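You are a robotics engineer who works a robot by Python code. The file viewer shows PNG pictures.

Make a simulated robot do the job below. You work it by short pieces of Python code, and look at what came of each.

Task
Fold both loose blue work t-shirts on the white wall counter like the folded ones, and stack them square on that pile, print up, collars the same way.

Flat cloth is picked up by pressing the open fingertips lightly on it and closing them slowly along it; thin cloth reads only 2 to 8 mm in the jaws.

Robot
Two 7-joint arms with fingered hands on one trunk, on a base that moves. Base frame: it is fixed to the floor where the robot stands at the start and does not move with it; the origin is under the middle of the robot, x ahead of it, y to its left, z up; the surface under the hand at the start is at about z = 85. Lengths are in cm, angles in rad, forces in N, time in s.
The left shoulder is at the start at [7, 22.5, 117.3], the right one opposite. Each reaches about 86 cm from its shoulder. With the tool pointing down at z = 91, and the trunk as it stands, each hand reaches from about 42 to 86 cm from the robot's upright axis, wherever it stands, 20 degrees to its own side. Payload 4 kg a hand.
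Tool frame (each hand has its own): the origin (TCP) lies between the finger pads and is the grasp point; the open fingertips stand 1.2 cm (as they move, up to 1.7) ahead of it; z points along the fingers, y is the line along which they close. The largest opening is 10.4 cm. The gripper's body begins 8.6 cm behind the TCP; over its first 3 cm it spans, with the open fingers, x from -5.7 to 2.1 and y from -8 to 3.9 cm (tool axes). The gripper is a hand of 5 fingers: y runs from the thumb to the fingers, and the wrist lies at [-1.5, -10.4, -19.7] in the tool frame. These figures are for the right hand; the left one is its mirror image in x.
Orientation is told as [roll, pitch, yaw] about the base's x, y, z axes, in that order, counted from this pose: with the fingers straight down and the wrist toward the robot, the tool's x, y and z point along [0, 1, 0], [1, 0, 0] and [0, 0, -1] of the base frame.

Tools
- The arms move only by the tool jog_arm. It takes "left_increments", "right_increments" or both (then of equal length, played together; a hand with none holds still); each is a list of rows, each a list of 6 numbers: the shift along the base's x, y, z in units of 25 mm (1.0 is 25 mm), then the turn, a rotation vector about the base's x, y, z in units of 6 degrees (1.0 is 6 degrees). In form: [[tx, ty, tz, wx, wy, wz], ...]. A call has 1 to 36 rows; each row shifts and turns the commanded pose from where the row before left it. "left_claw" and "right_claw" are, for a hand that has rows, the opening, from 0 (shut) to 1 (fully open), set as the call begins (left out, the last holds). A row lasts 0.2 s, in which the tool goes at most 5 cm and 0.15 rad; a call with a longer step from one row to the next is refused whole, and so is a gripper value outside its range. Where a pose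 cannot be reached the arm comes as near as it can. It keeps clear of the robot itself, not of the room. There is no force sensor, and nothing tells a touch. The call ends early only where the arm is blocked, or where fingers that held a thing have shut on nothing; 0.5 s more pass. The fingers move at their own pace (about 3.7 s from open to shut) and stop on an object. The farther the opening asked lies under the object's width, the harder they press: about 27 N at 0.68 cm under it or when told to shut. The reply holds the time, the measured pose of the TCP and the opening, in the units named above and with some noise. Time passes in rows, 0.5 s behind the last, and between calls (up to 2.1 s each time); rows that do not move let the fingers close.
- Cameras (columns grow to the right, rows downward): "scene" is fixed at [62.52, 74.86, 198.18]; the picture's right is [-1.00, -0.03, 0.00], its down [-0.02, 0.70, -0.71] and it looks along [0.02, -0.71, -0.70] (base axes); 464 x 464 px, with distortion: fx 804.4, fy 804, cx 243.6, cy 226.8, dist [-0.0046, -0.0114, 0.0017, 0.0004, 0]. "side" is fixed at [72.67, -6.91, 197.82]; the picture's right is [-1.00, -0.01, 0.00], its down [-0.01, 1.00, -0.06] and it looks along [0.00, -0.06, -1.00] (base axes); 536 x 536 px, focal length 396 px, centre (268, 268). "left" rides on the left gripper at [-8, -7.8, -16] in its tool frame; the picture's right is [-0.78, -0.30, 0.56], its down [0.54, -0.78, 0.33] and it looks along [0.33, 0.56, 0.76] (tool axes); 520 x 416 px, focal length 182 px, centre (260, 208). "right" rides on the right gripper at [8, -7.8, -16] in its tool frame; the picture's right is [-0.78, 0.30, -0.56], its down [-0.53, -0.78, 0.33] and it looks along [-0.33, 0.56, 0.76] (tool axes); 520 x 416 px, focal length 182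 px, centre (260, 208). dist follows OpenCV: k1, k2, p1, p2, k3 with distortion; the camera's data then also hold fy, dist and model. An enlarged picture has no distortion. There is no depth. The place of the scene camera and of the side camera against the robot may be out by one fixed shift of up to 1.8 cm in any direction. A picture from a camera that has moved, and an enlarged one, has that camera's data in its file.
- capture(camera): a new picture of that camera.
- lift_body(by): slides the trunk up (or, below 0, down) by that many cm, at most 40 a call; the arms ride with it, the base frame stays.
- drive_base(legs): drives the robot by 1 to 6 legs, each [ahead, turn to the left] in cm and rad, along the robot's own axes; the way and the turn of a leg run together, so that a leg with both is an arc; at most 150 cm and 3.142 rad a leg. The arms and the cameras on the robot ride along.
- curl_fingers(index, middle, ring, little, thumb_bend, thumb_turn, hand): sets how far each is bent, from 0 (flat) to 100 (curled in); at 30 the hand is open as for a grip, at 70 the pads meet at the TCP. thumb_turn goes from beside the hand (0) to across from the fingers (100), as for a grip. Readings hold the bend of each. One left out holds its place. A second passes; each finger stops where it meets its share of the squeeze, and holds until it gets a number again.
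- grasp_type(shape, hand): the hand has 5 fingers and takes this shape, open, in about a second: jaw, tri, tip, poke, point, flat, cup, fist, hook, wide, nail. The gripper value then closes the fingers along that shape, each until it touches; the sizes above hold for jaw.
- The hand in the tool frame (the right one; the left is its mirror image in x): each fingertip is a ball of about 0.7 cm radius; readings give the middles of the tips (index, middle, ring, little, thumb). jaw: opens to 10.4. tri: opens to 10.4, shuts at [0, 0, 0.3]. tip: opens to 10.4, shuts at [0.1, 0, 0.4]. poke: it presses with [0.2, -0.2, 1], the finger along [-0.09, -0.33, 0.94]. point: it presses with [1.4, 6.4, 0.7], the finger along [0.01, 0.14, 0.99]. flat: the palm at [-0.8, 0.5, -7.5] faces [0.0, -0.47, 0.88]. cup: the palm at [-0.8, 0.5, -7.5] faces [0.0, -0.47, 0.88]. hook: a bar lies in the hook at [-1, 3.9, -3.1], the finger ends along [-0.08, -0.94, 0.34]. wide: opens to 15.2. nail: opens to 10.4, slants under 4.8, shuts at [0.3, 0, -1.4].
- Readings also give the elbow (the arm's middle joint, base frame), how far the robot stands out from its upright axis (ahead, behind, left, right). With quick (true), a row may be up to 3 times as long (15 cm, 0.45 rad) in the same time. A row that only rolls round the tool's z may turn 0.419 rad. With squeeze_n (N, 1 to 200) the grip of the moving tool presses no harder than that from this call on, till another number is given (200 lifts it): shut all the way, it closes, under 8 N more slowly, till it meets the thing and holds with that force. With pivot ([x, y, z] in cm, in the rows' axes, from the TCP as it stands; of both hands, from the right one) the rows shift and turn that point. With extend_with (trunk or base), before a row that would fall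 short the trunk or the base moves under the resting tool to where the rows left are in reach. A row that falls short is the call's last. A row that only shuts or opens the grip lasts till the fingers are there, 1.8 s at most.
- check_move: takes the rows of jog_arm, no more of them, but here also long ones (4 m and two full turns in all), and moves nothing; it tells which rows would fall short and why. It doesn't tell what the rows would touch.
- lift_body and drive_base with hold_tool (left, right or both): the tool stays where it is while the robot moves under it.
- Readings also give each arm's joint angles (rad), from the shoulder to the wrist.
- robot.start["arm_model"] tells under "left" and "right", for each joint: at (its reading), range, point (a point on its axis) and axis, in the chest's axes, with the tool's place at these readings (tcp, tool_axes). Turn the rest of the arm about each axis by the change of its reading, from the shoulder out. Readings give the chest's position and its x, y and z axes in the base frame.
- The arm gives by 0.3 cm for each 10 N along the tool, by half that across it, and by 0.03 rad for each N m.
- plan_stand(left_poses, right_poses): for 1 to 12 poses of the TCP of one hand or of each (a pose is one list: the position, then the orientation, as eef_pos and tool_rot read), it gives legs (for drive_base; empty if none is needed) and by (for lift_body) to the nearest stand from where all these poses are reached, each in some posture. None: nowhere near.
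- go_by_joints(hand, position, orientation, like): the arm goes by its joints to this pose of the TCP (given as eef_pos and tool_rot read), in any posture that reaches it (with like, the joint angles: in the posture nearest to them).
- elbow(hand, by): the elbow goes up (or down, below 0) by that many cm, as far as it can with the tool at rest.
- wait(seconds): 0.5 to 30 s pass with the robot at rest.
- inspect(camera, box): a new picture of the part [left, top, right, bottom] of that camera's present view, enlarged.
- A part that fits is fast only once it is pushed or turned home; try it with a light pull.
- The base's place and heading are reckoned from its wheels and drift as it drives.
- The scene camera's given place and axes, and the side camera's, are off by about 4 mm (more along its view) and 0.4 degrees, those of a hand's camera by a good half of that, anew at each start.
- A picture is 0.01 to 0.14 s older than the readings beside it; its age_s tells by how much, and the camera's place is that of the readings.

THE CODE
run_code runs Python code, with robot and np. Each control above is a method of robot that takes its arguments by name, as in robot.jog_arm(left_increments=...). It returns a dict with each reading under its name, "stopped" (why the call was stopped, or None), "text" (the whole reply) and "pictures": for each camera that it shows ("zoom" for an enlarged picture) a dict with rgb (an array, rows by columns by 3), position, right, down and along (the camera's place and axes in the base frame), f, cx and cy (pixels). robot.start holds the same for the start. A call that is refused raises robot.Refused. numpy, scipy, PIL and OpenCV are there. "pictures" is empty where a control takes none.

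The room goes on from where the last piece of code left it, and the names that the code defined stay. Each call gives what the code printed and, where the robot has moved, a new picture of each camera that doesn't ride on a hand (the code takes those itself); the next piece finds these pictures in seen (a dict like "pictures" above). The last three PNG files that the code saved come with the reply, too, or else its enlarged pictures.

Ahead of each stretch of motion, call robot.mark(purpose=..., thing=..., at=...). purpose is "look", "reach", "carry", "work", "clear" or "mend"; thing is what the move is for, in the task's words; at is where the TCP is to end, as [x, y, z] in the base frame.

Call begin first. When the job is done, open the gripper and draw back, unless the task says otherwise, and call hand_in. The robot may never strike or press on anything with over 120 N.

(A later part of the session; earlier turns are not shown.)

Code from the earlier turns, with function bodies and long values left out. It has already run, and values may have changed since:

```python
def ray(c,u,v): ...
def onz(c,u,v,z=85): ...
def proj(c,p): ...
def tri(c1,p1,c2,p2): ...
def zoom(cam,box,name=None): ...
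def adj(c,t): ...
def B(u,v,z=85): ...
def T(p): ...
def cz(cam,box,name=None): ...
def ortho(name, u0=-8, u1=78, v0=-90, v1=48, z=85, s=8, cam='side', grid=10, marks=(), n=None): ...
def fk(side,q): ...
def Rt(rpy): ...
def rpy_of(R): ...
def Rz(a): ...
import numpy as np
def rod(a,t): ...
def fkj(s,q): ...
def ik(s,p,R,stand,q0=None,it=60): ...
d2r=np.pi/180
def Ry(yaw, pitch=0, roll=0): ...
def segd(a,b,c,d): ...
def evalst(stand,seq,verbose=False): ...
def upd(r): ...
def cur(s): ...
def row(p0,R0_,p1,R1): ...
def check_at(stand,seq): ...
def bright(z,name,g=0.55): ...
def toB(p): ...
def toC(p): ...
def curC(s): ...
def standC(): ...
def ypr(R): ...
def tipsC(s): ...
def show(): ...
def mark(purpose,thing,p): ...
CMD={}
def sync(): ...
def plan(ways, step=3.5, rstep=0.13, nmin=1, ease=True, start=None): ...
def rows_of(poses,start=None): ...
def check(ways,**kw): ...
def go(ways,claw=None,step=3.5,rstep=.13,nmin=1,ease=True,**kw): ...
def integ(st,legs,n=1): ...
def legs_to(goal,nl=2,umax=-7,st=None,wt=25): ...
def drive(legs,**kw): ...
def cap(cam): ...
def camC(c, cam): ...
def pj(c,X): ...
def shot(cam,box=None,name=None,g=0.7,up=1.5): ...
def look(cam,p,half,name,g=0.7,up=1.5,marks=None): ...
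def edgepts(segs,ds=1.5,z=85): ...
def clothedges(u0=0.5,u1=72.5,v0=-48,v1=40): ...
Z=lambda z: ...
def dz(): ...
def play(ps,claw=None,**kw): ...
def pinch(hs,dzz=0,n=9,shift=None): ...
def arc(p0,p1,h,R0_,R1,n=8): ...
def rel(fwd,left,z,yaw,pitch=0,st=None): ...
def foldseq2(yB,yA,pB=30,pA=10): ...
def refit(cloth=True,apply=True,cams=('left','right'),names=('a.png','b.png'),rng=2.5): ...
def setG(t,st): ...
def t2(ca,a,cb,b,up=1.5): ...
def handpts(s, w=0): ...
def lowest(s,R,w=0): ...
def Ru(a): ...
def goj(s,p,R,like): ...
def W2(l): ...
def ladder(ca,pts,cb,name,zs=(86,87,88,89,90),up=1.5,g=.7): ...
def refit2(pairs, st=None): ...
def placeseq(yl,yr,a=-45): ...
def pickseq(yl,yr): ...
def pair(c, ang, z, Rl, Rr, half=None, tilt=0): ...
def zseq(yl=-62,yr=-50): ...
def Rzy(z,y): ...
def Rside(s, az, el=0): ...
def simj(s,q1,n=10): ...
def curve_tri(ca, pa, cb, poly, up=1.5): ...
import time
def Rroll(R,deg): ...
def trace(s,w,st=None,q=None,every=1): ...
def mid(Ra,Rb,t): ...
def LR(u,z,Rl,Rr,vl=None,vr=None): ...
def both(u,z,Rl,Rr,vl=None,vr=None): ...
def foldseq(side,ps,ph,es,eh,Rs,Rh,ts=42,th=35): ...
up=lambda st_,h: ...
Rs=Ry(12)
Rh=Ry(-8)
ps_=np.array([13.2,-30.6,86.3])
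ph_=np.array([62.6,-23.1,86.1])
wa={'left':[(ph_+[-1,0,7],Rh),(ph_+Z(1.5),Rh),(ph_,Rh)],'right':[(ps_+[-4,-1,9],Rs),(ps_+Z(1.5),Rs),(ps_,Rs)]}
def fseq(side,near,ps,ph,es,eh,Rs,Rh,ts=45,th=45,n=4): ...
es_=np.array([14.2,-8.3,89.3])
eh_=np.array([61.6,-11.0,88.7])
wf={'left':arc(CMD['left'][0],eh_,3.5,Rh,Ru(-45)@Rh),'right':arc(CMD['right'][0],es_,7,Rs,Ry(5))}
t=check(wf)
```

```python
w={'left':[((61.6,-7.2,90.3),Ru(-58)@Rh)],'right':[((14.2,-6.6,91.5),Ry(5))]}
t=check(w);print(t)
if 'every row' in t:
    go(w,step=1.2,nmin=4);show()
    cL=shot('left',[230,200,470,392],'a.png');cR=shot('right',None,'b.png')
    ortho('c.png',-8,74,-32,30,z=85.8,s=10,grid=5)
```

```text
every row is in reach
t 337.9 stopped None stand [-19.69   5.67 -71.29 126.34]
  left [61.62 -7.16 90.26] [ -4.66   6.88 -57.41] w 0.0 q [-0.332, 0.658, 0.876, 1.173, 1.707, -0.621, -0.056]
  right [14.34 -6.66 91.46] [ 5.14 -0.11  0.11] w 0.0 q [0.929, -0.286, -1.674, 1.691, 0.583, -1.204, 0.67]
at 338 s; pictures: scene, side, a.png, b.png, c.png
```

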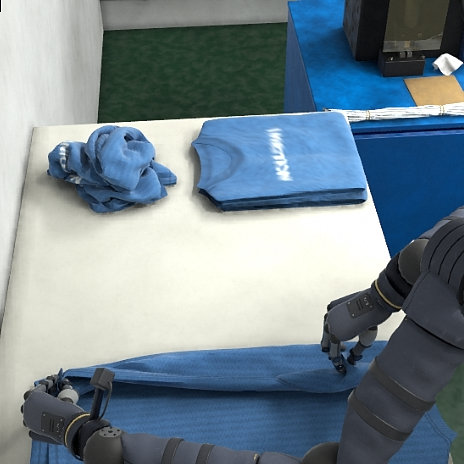

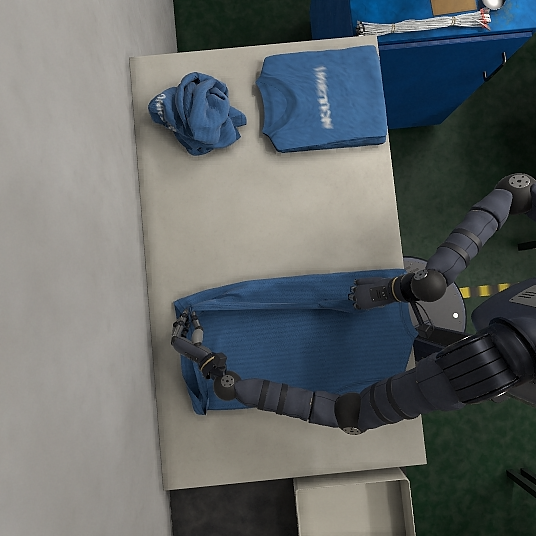

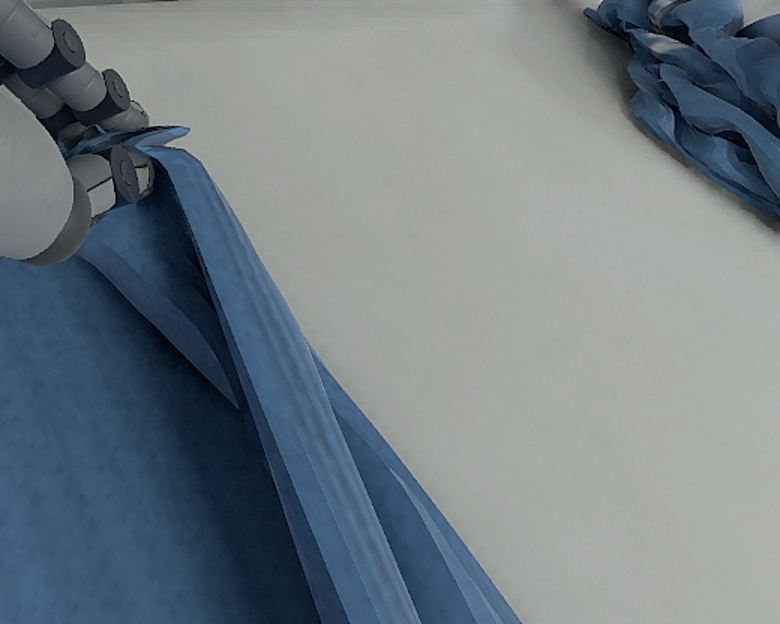

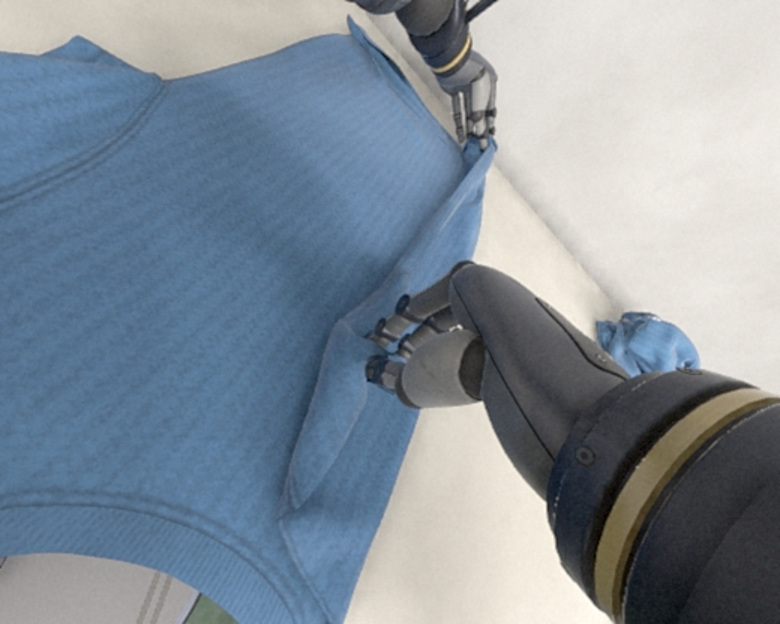

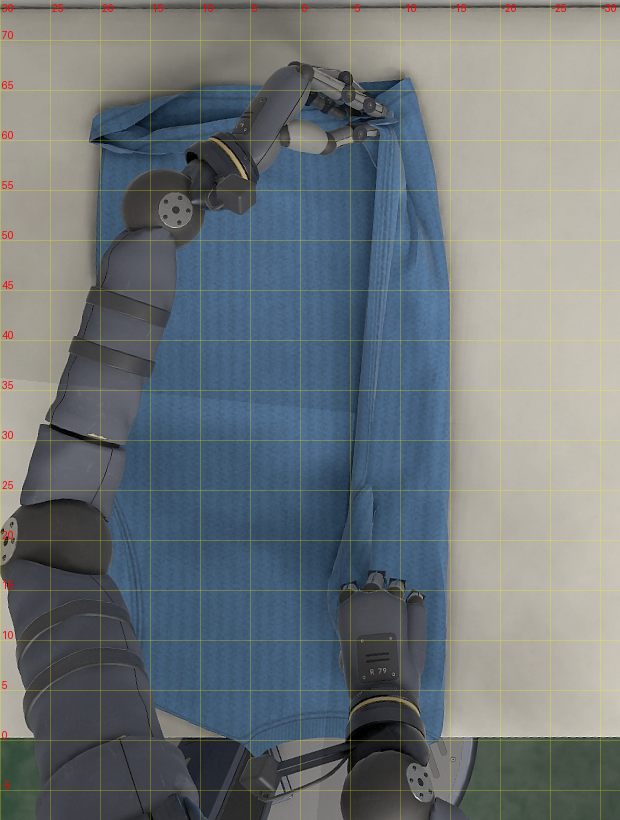

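```python
wb={'left':[((61.8,-14,93),Ru(-35)@Rh),((62.2,-21,90.3),Ru(-10)@Rh),((62.6,-23.6,86.3),Rh)],
    'right':[((14,-15,97),Ry(8)),((13.6,-25,93.5),Ry(10)),((13.2,-31,86.5),Rs)]}
print(check(wb))
for yr,pt in [(90,0),(90,-25),(90,-40),(110,-25),(70,-25),(115,-40)]:
    Rs2=Ry(yr);Rh2=Ry(-90)
    a=[((14,-30,93),Ry(50)),((14,-29.5,88),Rs2),((14,-29.5,86.3),Rs2)]+arc((14,-29.5,86.3),(14,-5,89),7,Rs2,Ru(pt)@Ry(90),6)
    b=[((62,-23,93),Ry(-50)),((62.5,-23,88),Rh2),((62.5,-23,86.1),Rh2)]+arc((62.5,-23,86.1),(62.5,-10,88),3.5,Rh2,Ru(-45)@Rh2,6)
    print(yr,pt,check({'left':wb['left']+b,'right':wb['right']+a})[:300])
```

```text
every row is in reach
90 0 left hand would fall short: row 21, 22, 30, 31 (row 21: the arm is stretched; short by 1.1 cm and 0.087 rad; the last pose is in reach with the trunk moved by -10.0 cm; with extend_with the robot looks for a place from which the rows are in reach)
right hand would fall short: row 19, 20, 21, 22, 29,
90 -25 left hand would fall short: row 21, 22, 30, 31 (row 21: the arm is stretched; short by 1.1 cm and 0.087 rad; the last pose is in reach with the trunk moved by -10.0 cm; with extend_with the robot looks for a place from which the rows are in reach)
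right hand would fall short: row 19, 20, 21, 28, 29,
90 -40 left hand would fall short: row 21, 22, 30, 31 (row 21: the arm is stretched; short by 1.1 cm and 0.087 rad; the last pose is in reach with the trunk moved by -10.0 cm; with extend_with the robot looks for a place from which the rows are in reach)
right hand would fall short: row 19, 20, 21, 27, 28,
110 -25 left hand would fall short: row 24, 33, 34 (row 24: the arm is stretched; short by 1.1 cm and 0.087 rad; the last pose is in reach with the trunk moved by -10.0 cm; with extend_with the robot looks for a place from which the rows are in reach)
right hand would fall short: row 20, 21, 22, 23, 24, 32,
70 -25 left hand would fall short: row 21, 22, 30, 31 (row 21: the arm is stretched; short by 1.1 cm and 0.087 rad; the last pose is in reach with the trunk moved by -10.0 cm; with extend_with the robot looks for a place from which the rows are in reach)
right hand would fall short: row 21, 22, 27, 28, 29,
115 -40 left hand would fall short: row 24, 25, 33, 34 (row 24: the arm is stretched; short by 1.2 cm and 0.07 rad; the last pose is in reach with the trunk moved by -10.0 cm; with extend_with the robot looks for a place from which the rows are in reach)
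right hand would fall short: row 19, 20, 21, 22, 23,
at 338 s; pictures: scene, side
```

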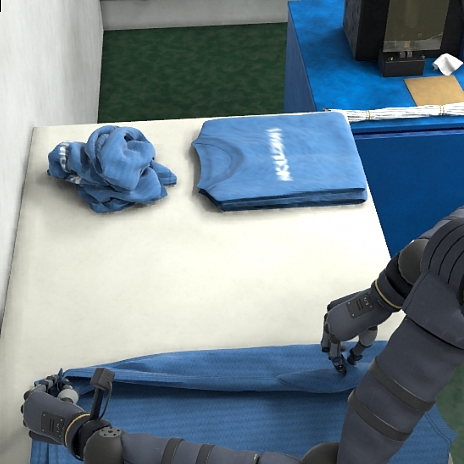

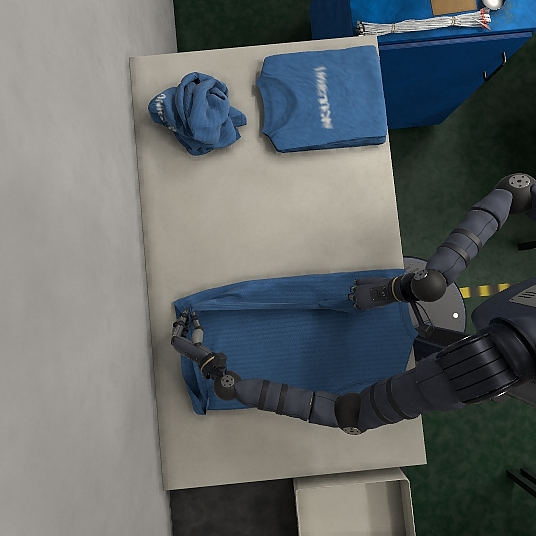

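```python
for yr,pt in [(90,0),(90,-30),(65,-30),(-70,0),(-90,0),(-60,0)]:
    Rs2=Ry(yr)
    a=[((14,-30,93),Ry(12+(yr-12)/2)),((14,-29.5,88),Rs2),((14,-29.5,86.3),Rs2)]+arc((14,-29.5,86.3),(14,-5,89),7,Rs2,Ru(pt)@Ry(yr),6)
    print(yr,pt,check({'right':wb['right']+a})[:420])
trace('right',{'right':wb['right']+[((14,-30,93),Ry(50)),((14,-29.5,86.3),Ry(90))]+arc((14,-29.5,86.3),(14,-5,89),7,Ry(90),Ru(-30)@Ry(90),6)},every=3)
```

```text
90 0 right hand would fall short: row 18, 19, 20, 21, 28, 29, 30 (row 18: the arm would meet the robot's body; short by 0.4 cm and 0.052 rad; no clear posture reaches the last pose from here; it does with the tool turned by [0.419, -0.314, 0.0] rad about the base axes; with extend_with the robot looks for a place from which the rows are in reach)
90 -30 right hand would fall short: row 18, 19, 20, 26, 27, 28, 29, 30 (row 18: the arm would meet the robot's body; short by 0.5 cm and 0.07 rad; no clear posture reaches the last pose from here; with extend_with the robot looks for a place from which the rows are in reach)
65 -30 right hand would fall short: row 23, 24, 25, 26 (row 23: the arm would meet the robot's body; short by 2.6 cm and 0.035 rad; no clear posture reaches the last pose from here; it does with the tool turned by [0.506, -0.122, 0.105] rad about the base axes; with extend_with the robot looks for a place from which the rows are in reach)
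-70 0 right hand would fall short: row 24, 25, 26, 27, 28, 29, 30 (row 24: the arm would meet the robot's body; short by 3.5 cm and 0.0 rad; no clear posture reaches the last pose from here; with extend_with the robot looks for a place from which the rows are in reach)
-90 0 right hand would fall short: row 23, 24, 25, 26, 27, 28, 29, 30, 31, 32, 33 (row 23: the arm would meet the robot's body; short by 1.3 cm and 0.122 rad; no clear posture reaches the last pose from here; with extend_with the robot looks for a place from which the rows are in reach)
-60 0 right hand would fall short: row 23, 24, 25, 26, 27, 28, 29 (row 23: the arm would meet the robot's body; short by 1.0 cm and 0.0 rad; no clear posture reaches the last pose from here; with extend_with the robot looks for a place from which the rows are in reach)
[14.2 -7.7 92.8] 0.0 [ 0.96 -0.27 -1.64  1.72  0.62 -1.22  0.65] elb [-20.5 -28.9 108.3] wr [  3.9 -10.2 112.6]
[ 13.9 -16.8  96.8] 0.0 [ 1.09 -0.13 -1.49  1.7   0.87 -1.16  0.4 ] elb [-23.6 -33.5 111.5] wr [  3.8 -19.8 116.6]
[ 13.5 -26.2  92.6] 0.0 [ 1.09 -0.02 -1.47  1.51  1.04 -0.99  0.07] elb [-27.  -35.1 111.2] wr [  3.5 -29.5 112.3]
[ 13.2 -31.   86.9] 0.0 [ 1.04 -0.02 -1.48  1.25  1.26 -0.88 -0.38] elb [-27.1 -34.4 109.9] wr [  3.8 -35.5 106.6]
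[ 13.9 -30.3  91.8] 0.0 [ 1.13 -0.11 -1.4   1.11  1.57 -1.11 -0.87] elb [-24.  -34.5 112.9] wr [  6.8 -38.1 111.6]
[ 14.  -29.9  91.6] 0.0 [ 1.16 -0.26 -1.38  0.81  1.71 -1.34 -1.37] elb [-19.6 -32.2 114.2] wr [ 10.4 -39.8 111.3]
[ 14.  -29.6  86.7] 2.2 [ 1.17 -0.34 -1.57  0.64  1.87 -1.39 -1.82] elb [-17.5 -30.5 114.4] wr [ 11.4 -39.2 107. ]
[ 14.  -24.8  92.1] 1.3 [ 1.25 -0.34 -1.57  0.92  1.77 -1.42 -1.6 ] elb [-17.3 -31.4 116.8] wr [ 13.6 -32.3 113.2]
[ 14.  -14.9  94.6] 3.9 [ 1.16 -0.34 -1.51  1.27  1.46 -1.47 -1.14] elb [-17.  -32.3 120.6] wr [ 11.8 -21.6 115.6]
[14.  -5.8 90.5] 10.5 [ 1.1  -0.34 -1.76  1.49  1.32 -1.37 -0.77] elb [-19.5 -24.8 105.3] wr [  8.7 -12.6 109.8]
at 338 s; pictures: scene, side
```

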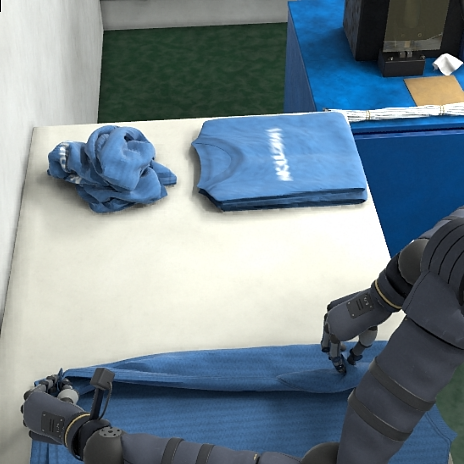

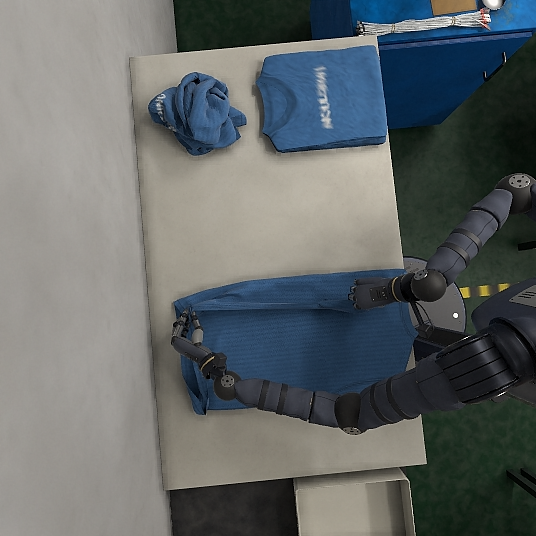

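```python
def ev2(stand,seq,q0=None):
    q={'left':np.array([1.2,.9,-1.6,1.4,0,-.5,1.5]),'right':np.array([1.2,.6,-1.6,1.5,.5,-.8,.8])} if q0 is None else dict(q0)
    worst=0;md=99;mr=99;ms=0;mq2=9;xq2=-9
    for st in seq:
        out={}
        for s in st:
            e,q[s],pts,tcp=ik(s,*st[s],stand,q[s],it=40);worst=max(worst,e);out[s]=[pts[1],pts[3],pts[5],tcp]
            mr=min(mr,np.linalg.norm(pts[5][:2]));ms=max(ms,np.linalg.norm(pts[5]-pts[1]));mq2=min(mq2,q[s][1]);xq2=max(xq2,q[s][1])
            if worst>1:return None
        if len(out)==2:
            a,b=out['left'],out['right'];md=min(md,min(segd(a[i],a[i+1],b[j],b[j+1]) for i in range(3) for j in range(3)))
    return [round(float(x),2) for x in (md,mr,ms,mq2,xq2)]
def vseq(side,near,yn,yf,tn,tf=45,c=-3):
    sg=-1 if side=='right' else 1;far='left' if near=='right' else 'right'
    A=[((14,c+sg*27,86.3),Ry(yn)),((14,c+sg*14,95),Ru(sg*tn/2)@Ry(yn)),((14,c+sg*1,88.5),Ru(sg*tn)@Ry(yn))]
    B=[((62,c+sg*20.5,86.1),Ry(yf)),((62,c+sg*14,90),Ru(sg*tf/2)@Ry(yf)),((62,c+sg*7,88),Ru(sg*tf)@Ry(yf))]
    return [{near:a,far:b} for a,b in zip(A,B)]
import itertools
t0=time.time();found=[]
for near,hds,bvs in (('right',(-20,-35,-50,-65,-80),(-15,-5,5,12,20)),('left',(20,35,50,65,80),(-50,-42,-34,-26,-18))):
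  for bu,bv,hd in itertools.product((-22,-16,-10),bvs,hds):
    if np.hypot(bu-4,bv-41)<29:continue
    for yn in (-70,70):
        yf=-70 if near=='right' else 70
        r_=ev2((bu,bv,hd*d2r,116),vseq('right',near,yn,yf,25))
        if r_:found.append((near,bu,bv,hd,yn,r_))
print(time.time()-t0,len(found))
for f_ in sorted(found,key=lambda f:-min(f[5][1]-24,(f[5][3]+.3)*20,63-f[5][2],f[5][0]-18))[:15]:print(f_)
```

```text
2.999854326248169 23
('right', -10, 12, -50, 70, [26.66, 27.69, 59.94, -0.05, 1.09])
('right', -10, 5, -35, 70, [25.21, 24.02, 61.55, -0.05, 0.98])
('right', -10, 5, -50, 70, [19.85, 24.02, 56.24, -0.28, 1.24])
('left', -10, -34, 50, -70, [25.44, 26.08, 62.75, -0.3, 1.38])
('right', -16, 5, -50, 70, [20.77, 29.59, 61.45, -0.33, 1.12])
('right', -16, 12, -65, 70, [21.38, 32.64, 60.49, -0.34, 1.38])
('left', -16, -34, 65, -70, [20.68, 31.3, 62.8, -0.34, 1.66])
('left', -16, -26, 50, -70, [19.39, 28.55, 63.08, -0.34, 1.41])
('left', -10, -42, 65, -70, [27.3, 31.24, 62.86, -0.34, 1.61])
('left', -10, -42, 80, -70, [21.86, 31.23, 63.18, -0.34, 1.98])
('left', -10, -34, 65, -70, [20.26, 26.15, 57.86, -0.34, 1.79])
('right', -16, -5, -35, 70, [17.17, 27.85, 62.33, -0.34, 0.95])
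('right', -16, 12, -50, 70, [27.32, 32.58, 64.13, -0.13, 1.0])
('right', -16, 20, -65, 70, [29.03, 37.41, 64.13, -0.29, 1.17])
('left', -16, -18, 35, -70, [18.32, 27.89, 64.13, -0.34, 1.11])
at 338 s; pictures: none, as the robot has not moved
```

```python
mark('mend','blue t-shirt: lay the right side back',(13.2,-31,86.5))
go(wb,step=2.5,rstep=0.1);dz()
ps={s:[CMD[s]]*7 for s in CMD}
play(ps,claw={'left':4.6,'right':4.6})
w={'left':[(CMD['left'][0]+[0,0,3],Rh),((58,-21,96),Ry(-45))],'right':[(CMD['right'][0]+[0,0,3],Rs),((8,-36,98),Ry(30))]}
print(check(w))
go(w);show()
ortho('c.png',-8,74,-42,30,z=85.5,s=10,grid=5)
for s4 in [(-12,11,-50,116),(-11,11,-50,118),(-13,11,-55,116),(-11,10,-45,114)]:
    s4=(s4[0],s4[1],s4[2]*d2r,s4[3]);sq=vseq('right','right',70,-75,30)
    print(s4,ev2(s4,sq),legs_to(s4,2),check_at(s4,[up(sq[0],8)]+sq)[:300])
```

```text
left meas-cmd [-0.09  0.03  0.16] z 86.46 w 0.0 tips z [ 0.44  0.44  0.08 -1.17  0.26]
   right meas-cmd [ 0.13 -0.04  0.15] z 86.65 w 0.0 tips z [ 0.52  0.71  0.07 -1.2   0.44]
every row is in reach
t 346.1 stopped None stand [-19.69   5.67 -71.29 126.31]
  left [ 57.98 -20.96  95.97] [-45.17  -0.     0.23] w 4.58 q [0.086, 1.253, -0.014, 1.36, 1.051, -0.956, 0.321]
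  right [  8.13 -36.18  97.93] [30.06 -0.11  0.29] w 4.6 q [1.223, 0.122, -1.342, 1.347, 1.58, -1.143, -0.67]
(-12, 11, -0.8726646259971648, 116) [23.87, 27.68, 61.66, -0.17, 1.06] [[-49.66, -0.224], [47.49, 0.596]] every row is in reach
(-11, 11, -0.8726646259971648, 118) [24.33, 26.82, 61.22, -0.17, 1.04] [[-55.11, -0.007], [54.07, 0.378]] every row is in reach
(-13, 11, -0.9599310885968813, 116) [22.04, 28.55, 60.88, -0.26, 1.17] [[-58.02, -0.154], [55.45, 0.439]] every row is in reach
(-11, 10, -0.7853981633974483, 114) [24.35, 26.32, 61.75, -0.09, 1.05] [[-40.72, 0.478], [42.44, -0.019]] every row is in reach
at 346 s; pictures: scene, side, c.png
```

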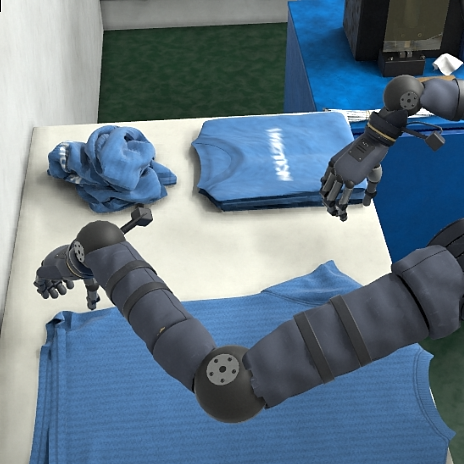

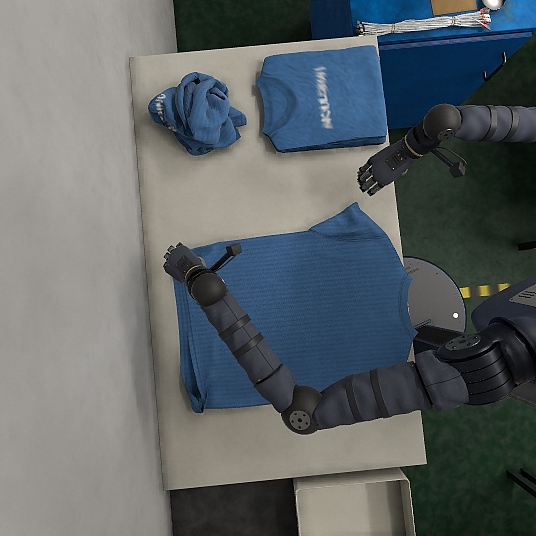

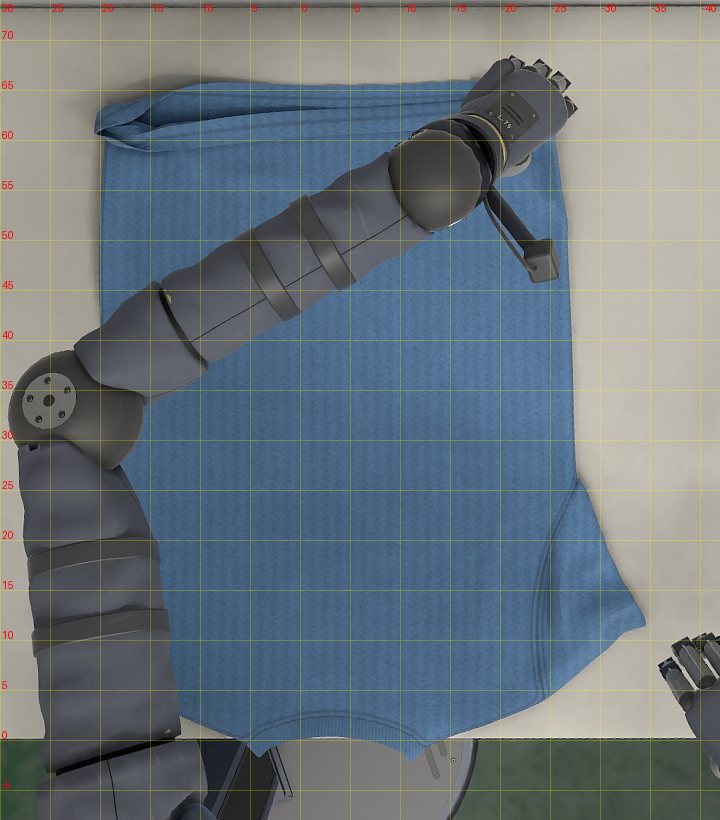

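```python
s0=standC();cands=[]
sq=vseq('right','right',68,-72,28,c=-3.3)
for b in (0,5,10,15):
  for t1 in (0.3,0.45,0.6,0.75):
    for f in (0,5,10,15):
      for t2_ in (0,-0.2,-0.35):
        lg=[[-b,0],[0,t1],[f,t2_]];e=integ(s0,np.array(lg,float))[-1]
        if e[0]>-9 or np.hypot(e[0]-4,e[1]-41)<29:continue
        r_=ev2((*e[:3],115),sq)
        if r_ and r_[3]>-0.3 and r_[2]<63.2 and r_[0]>20 and r_[1]>25:cands.append((b+f+25*(t1+abs(t2_)),lg,np.round(e,2),r_))
cands.sort(key=lambda c:c[0])
for c in cands[:6]:print(c,check_at((*c[2][:3],115),[up(sq[0],8)]+sq)[:160])
```

```text
(38.75, [[-5, 0], [0, 0.75], [10, -0.2]], array([-13.02,   4.82,  -0.69]), [22.64, 26.07, 62.46, -0.17, 0.96]) every row is in reach
(50.0, [[-15, 0], [0, 0.6], [15, -0.2]], array([-13.48,   9.74,  -0.84]), [24.19, 28.53, 62.37, -0.16, 1.06]) every row is in reach
(57.5, [[-15, 0], [0, 0.75], [15, -0.35]], array([-12.79,  10.62,  -0.84]), [24.96, 28.38, 62.28, -0.12, 1.06]) every row is in reach
at 346 s; pictures: scene, side
```

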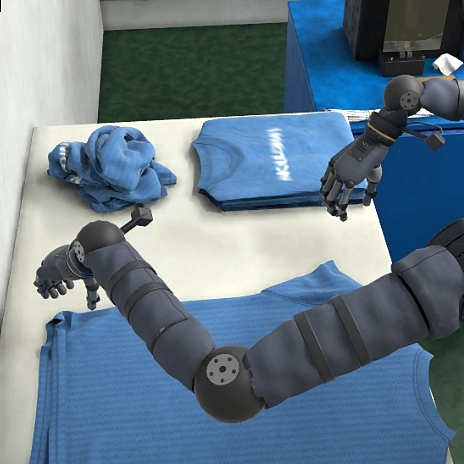

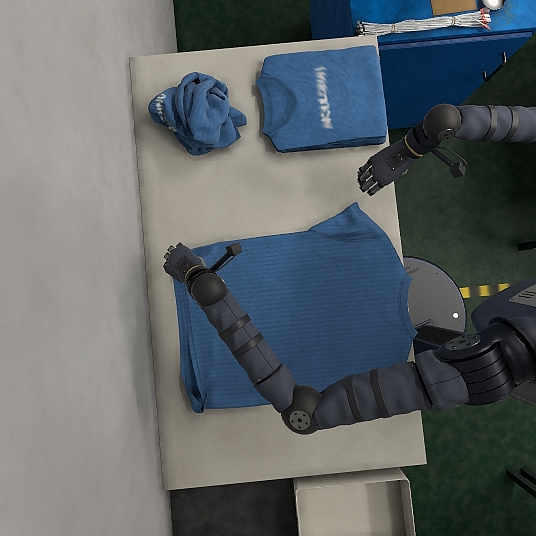

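```python
mark('reach','blue t-shirt right sleeve and hem corner',(15,-29.5,86.3))
w={'left':[((50,-19,96),Ry(-65))],'right':[((10,-34,96),Ry(45))]}
print(check(w));go(w)
lg=[[-5,0.75],[10,-0.2]];print(integ(standC(),np.array(lg)))
r=drive(lg,hold_tool='both');print(r['text'][:300])
upd(robot.lift_body(by=-11,hold_tool='both'));sync();show()
cL=shot('left',None,'a.png');cR=shot('right',None,'b.png')
ortho('c.png',-8,74,-42,30,z=85.5,s=10,grid=5)
```

```text
every row is in reach
[[-22.84   9.4   -0.49]
 [-14.57   3.81  -0.69]]
time: 355.2
left_eef_pos: [84.46, -10.1, 96.04]
left_tool_rot: [0.004, 0.002, -0.974]
left_gripper_width: 4.58
left_shape: jaw
left_bend: [52.0, 52.0, 52.0, 52.0, 53.0, 100.0]
left_fingertips: [[-0.58, 3.11, 0.35], [1.16, 2.99, 0.38], [2.73, 3.07, 0.01], [4.3, 3.26, -1.11], [0.02, -3.06, 0.3]]
left_
t 356.2 stopped None stand [-22.63   9.04 -27.75 125.43]
  left [ 50.24 -18.41  96.06] [-64.88  -0.11   0.17] w 4.58 q [1.412, -0.08, -0.651, 0.019, 1.045, -0.901, -0.724]
  right [ 10.37 -33.84  95.97] [45.53  0.11 -0.11] w 4.6 q [1.042, 1.075, -1.189, 1.784, 1.733, -1.021, -0.742]
at 356 s; pictures: scene, side, a.png, b.png, c.png
```

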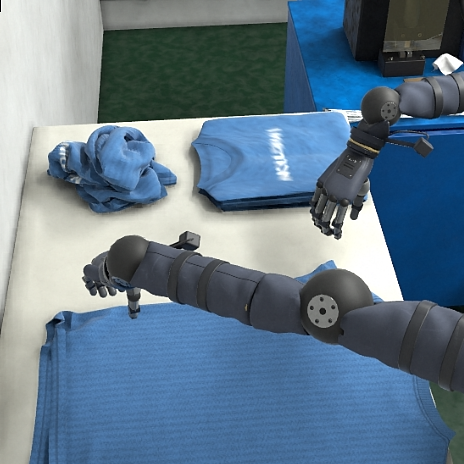

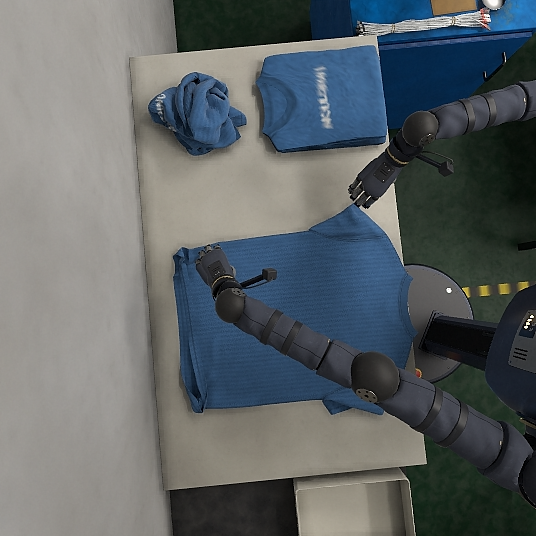

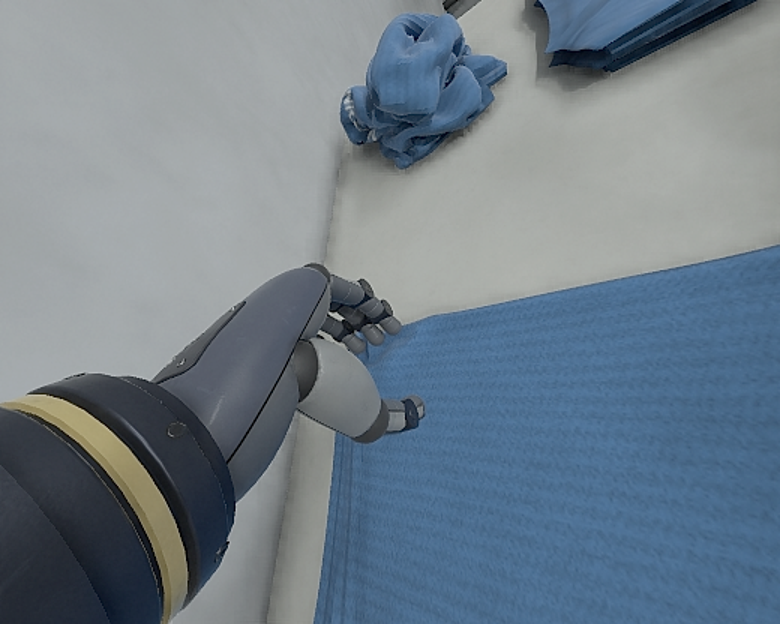

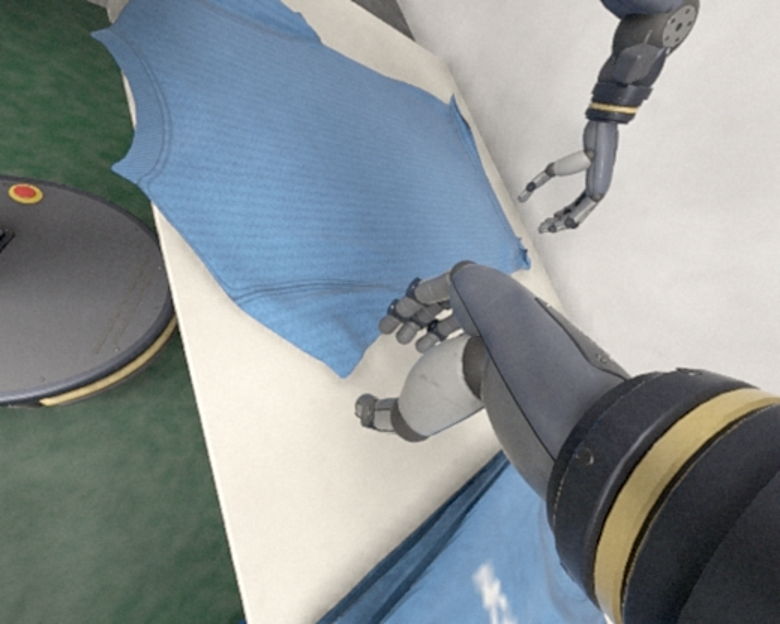

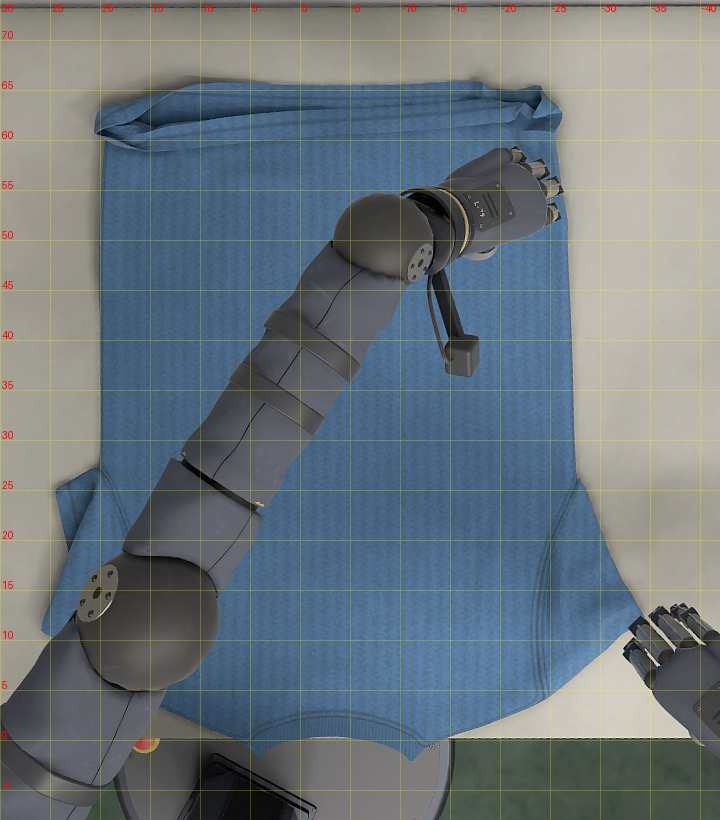

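```python
print([l for l in r['text'].split('\n') if not l.startswith(('left_','right_'))])
w={'left':[((47,-16,96),Ry(-65))]};print(check(w));go(w)
lg=[[11.5,-0.22]];print(integ(standC(),np.array(lg)))
r=drive(lg,hold_tool='both');print([l for l in r['text'].split('\n') if not l.startswith(('left_','right_'))])
r=upd(robot.lift_body(by=115-standC()[3],hold_tool='both'));sync();show()
cL=shot('left',None,'a.png');cR=shot('right',None,'b.png')
```

```text
['time: 355.2', 'trunk travel left (down, up): [-75.9, 18.1]', 'robot x, y, heading: [8.32, 5.66, -0.328]', 'stands out: [84.0, 27.0, 31.0, 58.0]', 'chest position: [8.09, 5.82, 126.37]', 'chest axes: [[0.9461, -0.3239, 0.0], [0.3239, 0.9461, 0.0004], [-0.0001, -0.0004, 1.0]]', 'cut short: leg 2']
every row is in reach
[[-13.12   2.63  -0.7 ]]
['time: 360.7', 'trunk travel left (down, up): [-74.9, 19.1]', 'robot x, y, heading: [18.98, 0.85, -0.553]', 'stands out: [65.0, 27.0, 53.0, 56.0]', 'chest position: [18.71, 0.91, 125.42]', 'chest axes: [[0.8531, -0.5218, -0.0005], [0.5218, 0.8531, -0.0001], [0.0005, -0.0001, 1.0]]']
t 362.8 stopped None stand [-12.85   2.63 -40.53 115.14]
  left [ 47.28 -15.97  96.  ] [-64.76   0.11   0.11] w 4.58 q [0.841, 0.768, -0.504, 1.799, 0.998, -1.489, 0.166]
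  right [ 10.58 -33.92  96.01] [45.36  0.23  0.  ] w 4.6 q [1.215, 0.969, -1.124, 2.093, 1.742, -1.208, -0.449]
at 363 s; pictures: scene, side, a.png, b.png
```

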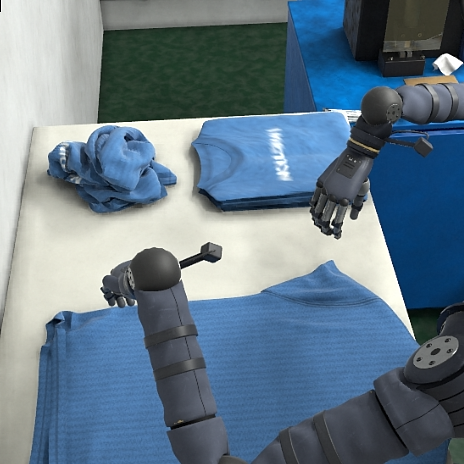

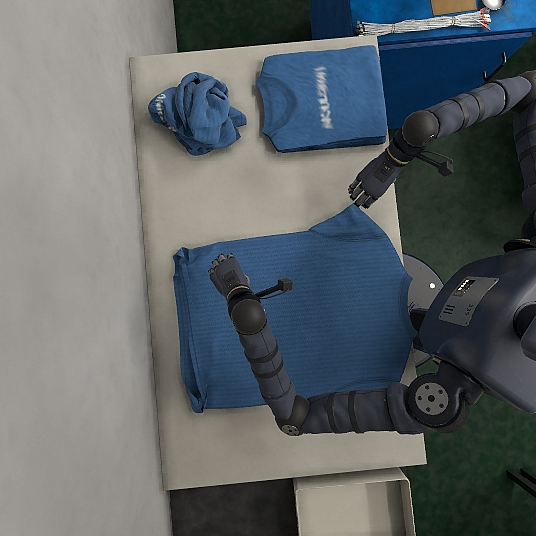

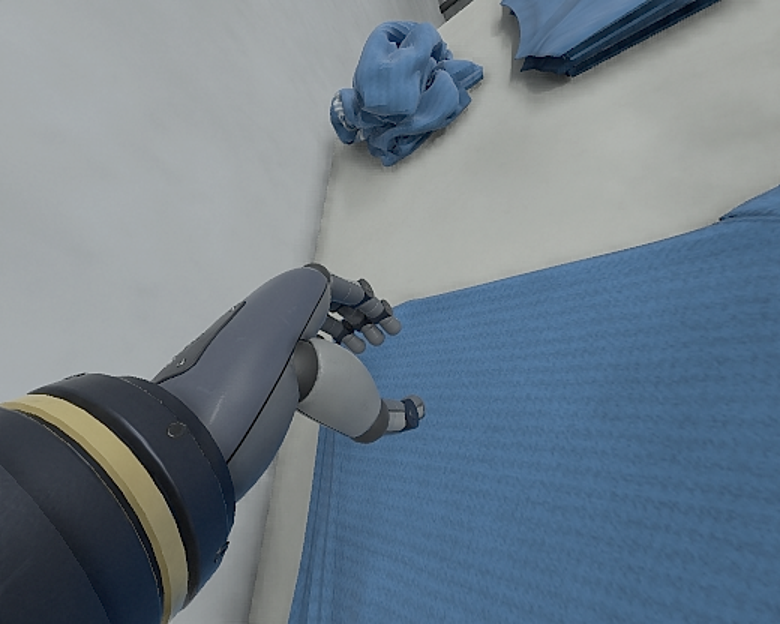

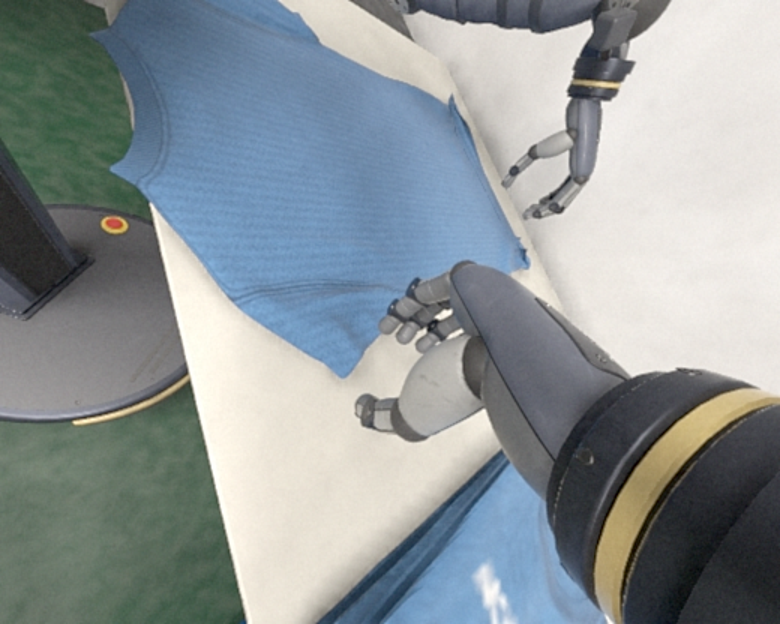

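```python
pairs=[(onz(cR,345/1.5,377/1.5,85.8),(11.4,-34.5)),(onz(cR,237/1.5,305/1.5,85.4),(4.0,-24.3)),(onz(cR,111/1.5,167/1.5,85.2),(-2.1,-11.3)),(onz(cL,720/1.5,220/1.5,85.5),(26.1,-27.7))]
print(pairs)
ortho('a.png',-4,32,-40,-10,z=85.6,s=20,grid=2)
ortho('b.png',50,70,-32,-10,z=85.8,s=30,grid=2)
cS=look('scene',(62,-22,86),7,'c.png')
```

```text
[(array([ 12.31, -33.91,  85.8 ]), (11.4, -34.5)), (array([  4.47, -24.51,  85.4 ]), (4.0, -24.3)), (array([ -2.08, -10.71,  85.2 ]), (-2.1, -11.3)), (array([ 26.51, -27.3 ,  85.5 ]), (26.1, -27.7))]
at 363 s; pictures: a.png, b.png, c.png
```

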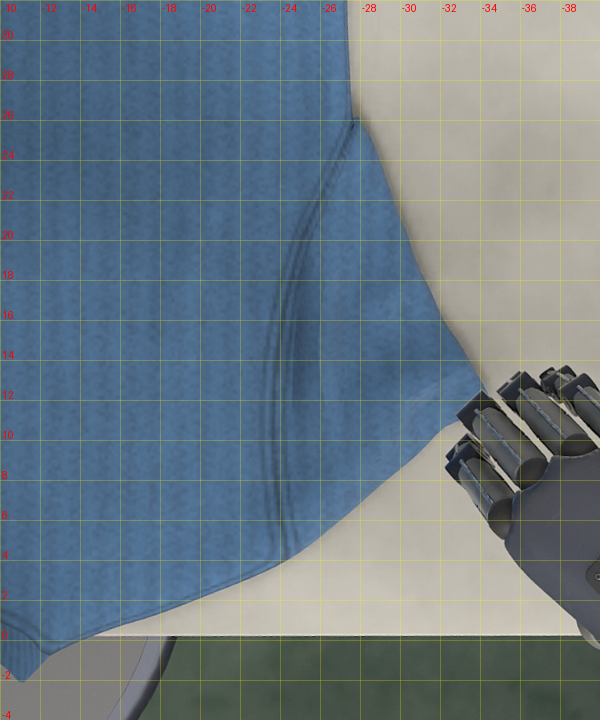

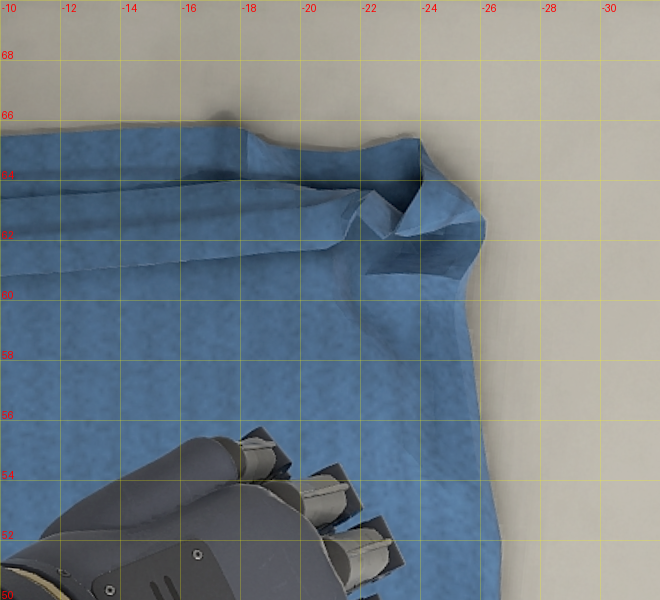

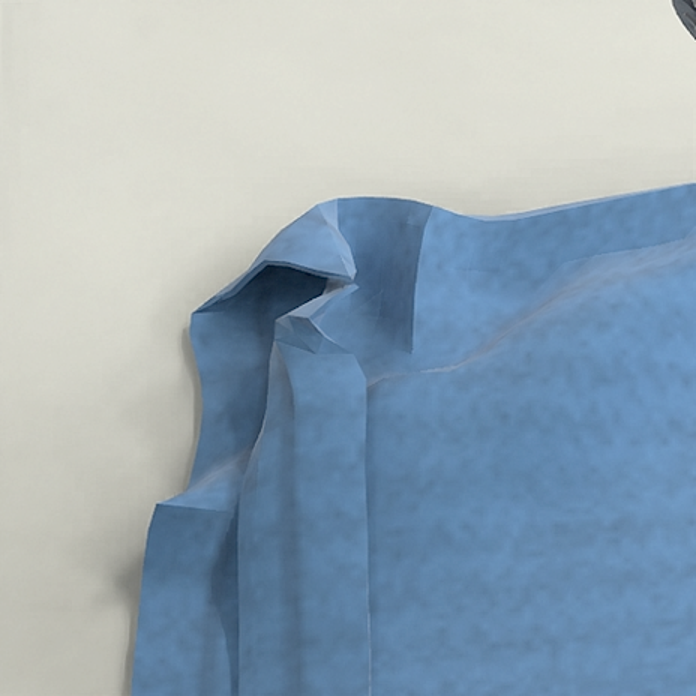

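```python
pairs[0]=(pairs[0][0],(11.7,-34.5));refit2(pairs)
Rs=Ry(68);Rh=Ry(-76)
ps_=np.array([14.6,-31.2,86.25]);ph_=np.array([59.6,-23.6,86.1])
shS=Rs[:,1]*2.1;shH=-Rh[:,1]*2.1
es_=np.array([15.3,-9.5,88.8]);eh_=np.array([59.1,-14.6,88.3])
wa={'left':[(ph_+[-2,1,6],Rh),(ph_+Z(1.5),Rh),(ph_,Rh)],'right':[(ps_+[-1,-1,6],Rs),(ps_+Z(1.5),Rs),(ps_,Rs)]}
ReS=Ru(-35)@Ry(72);ReH=Ru(-50)@Rh
wf={'left':arc(ph_+shH,eh_,2.3,Rh,ReH),'right':arc(ps_+shS,es_,6,Rs,ReS)}
print(lowest('left',ReH,0),lowest('left',ReH,3.5),lowest('right',ReS,0),lowest('right',ReS,3.5))
print(check({s:wa[s]+wf[s] for s in wa}))
print(check({'left':wa['left']+wf['left']+[(eh_+[0,4,0],ReH)],'right':wa['right']+wf['right']+[(es_+[0,4,0],ReS)]}))
```

```text
refit2 [-0.12 -0.12] -0.5512824690868018 [ 0.13  0.23  0.09 -0.5  -0.22  0.37  0.   -0.1 ]
(np.float64(-1.45), 4) (np.float64(-2.75), 4) (np.float64(-1.54), 0) (np.float64(-2.5), 0)
every row is in reach
every row is in reach
at 363 s; pictures: scene, side
```

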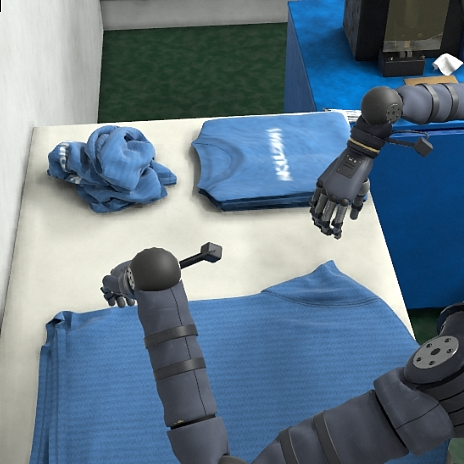

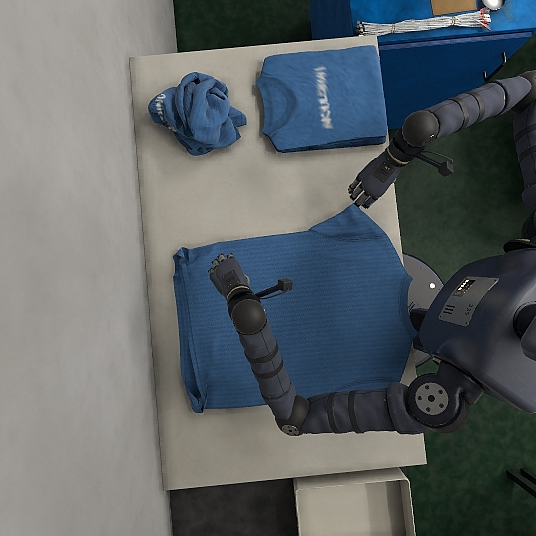

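```python
mark('reach','blue t-shirt right sleeve and hem corner',ps_)
go(wa,step=3.0);dz()
pinch(['left','right'],0,9,shift={'left':shH,'right':shS});dz()
cL=look('left',ph_+shH,7,'a.png');cR=look('right',ps_+shS,7,'b.png')
ortho('c.png',-8,74,-42,30,z=85.5,s=10,grid=5)
```

```text
left meas-cmd [-0.06  0.03  0.19] z 86.29 w 4.6 tips z [ 0.35  0.38  0.01 -1.11  0.3 ]
   right meas-cmd [0.   0.11 0.18] z 86.43 w 4.6 tips z [ 0.48  0.32 -0.01 -1.13  0.25]
   left meas-cmd [-0.01  0.01  0.24] z 86.34 w 0.0 tips z [ 0.49  0.52  0.09 -1.21  0.36]
   right meas-cmd [0.04 0.12 0.21] z 86.46 w 0.0 tips z [ 0.38  0.44  0.12 -1.26  0.41]
at 369 s; pictures: scene, side, a.png, b.png, c.png
```

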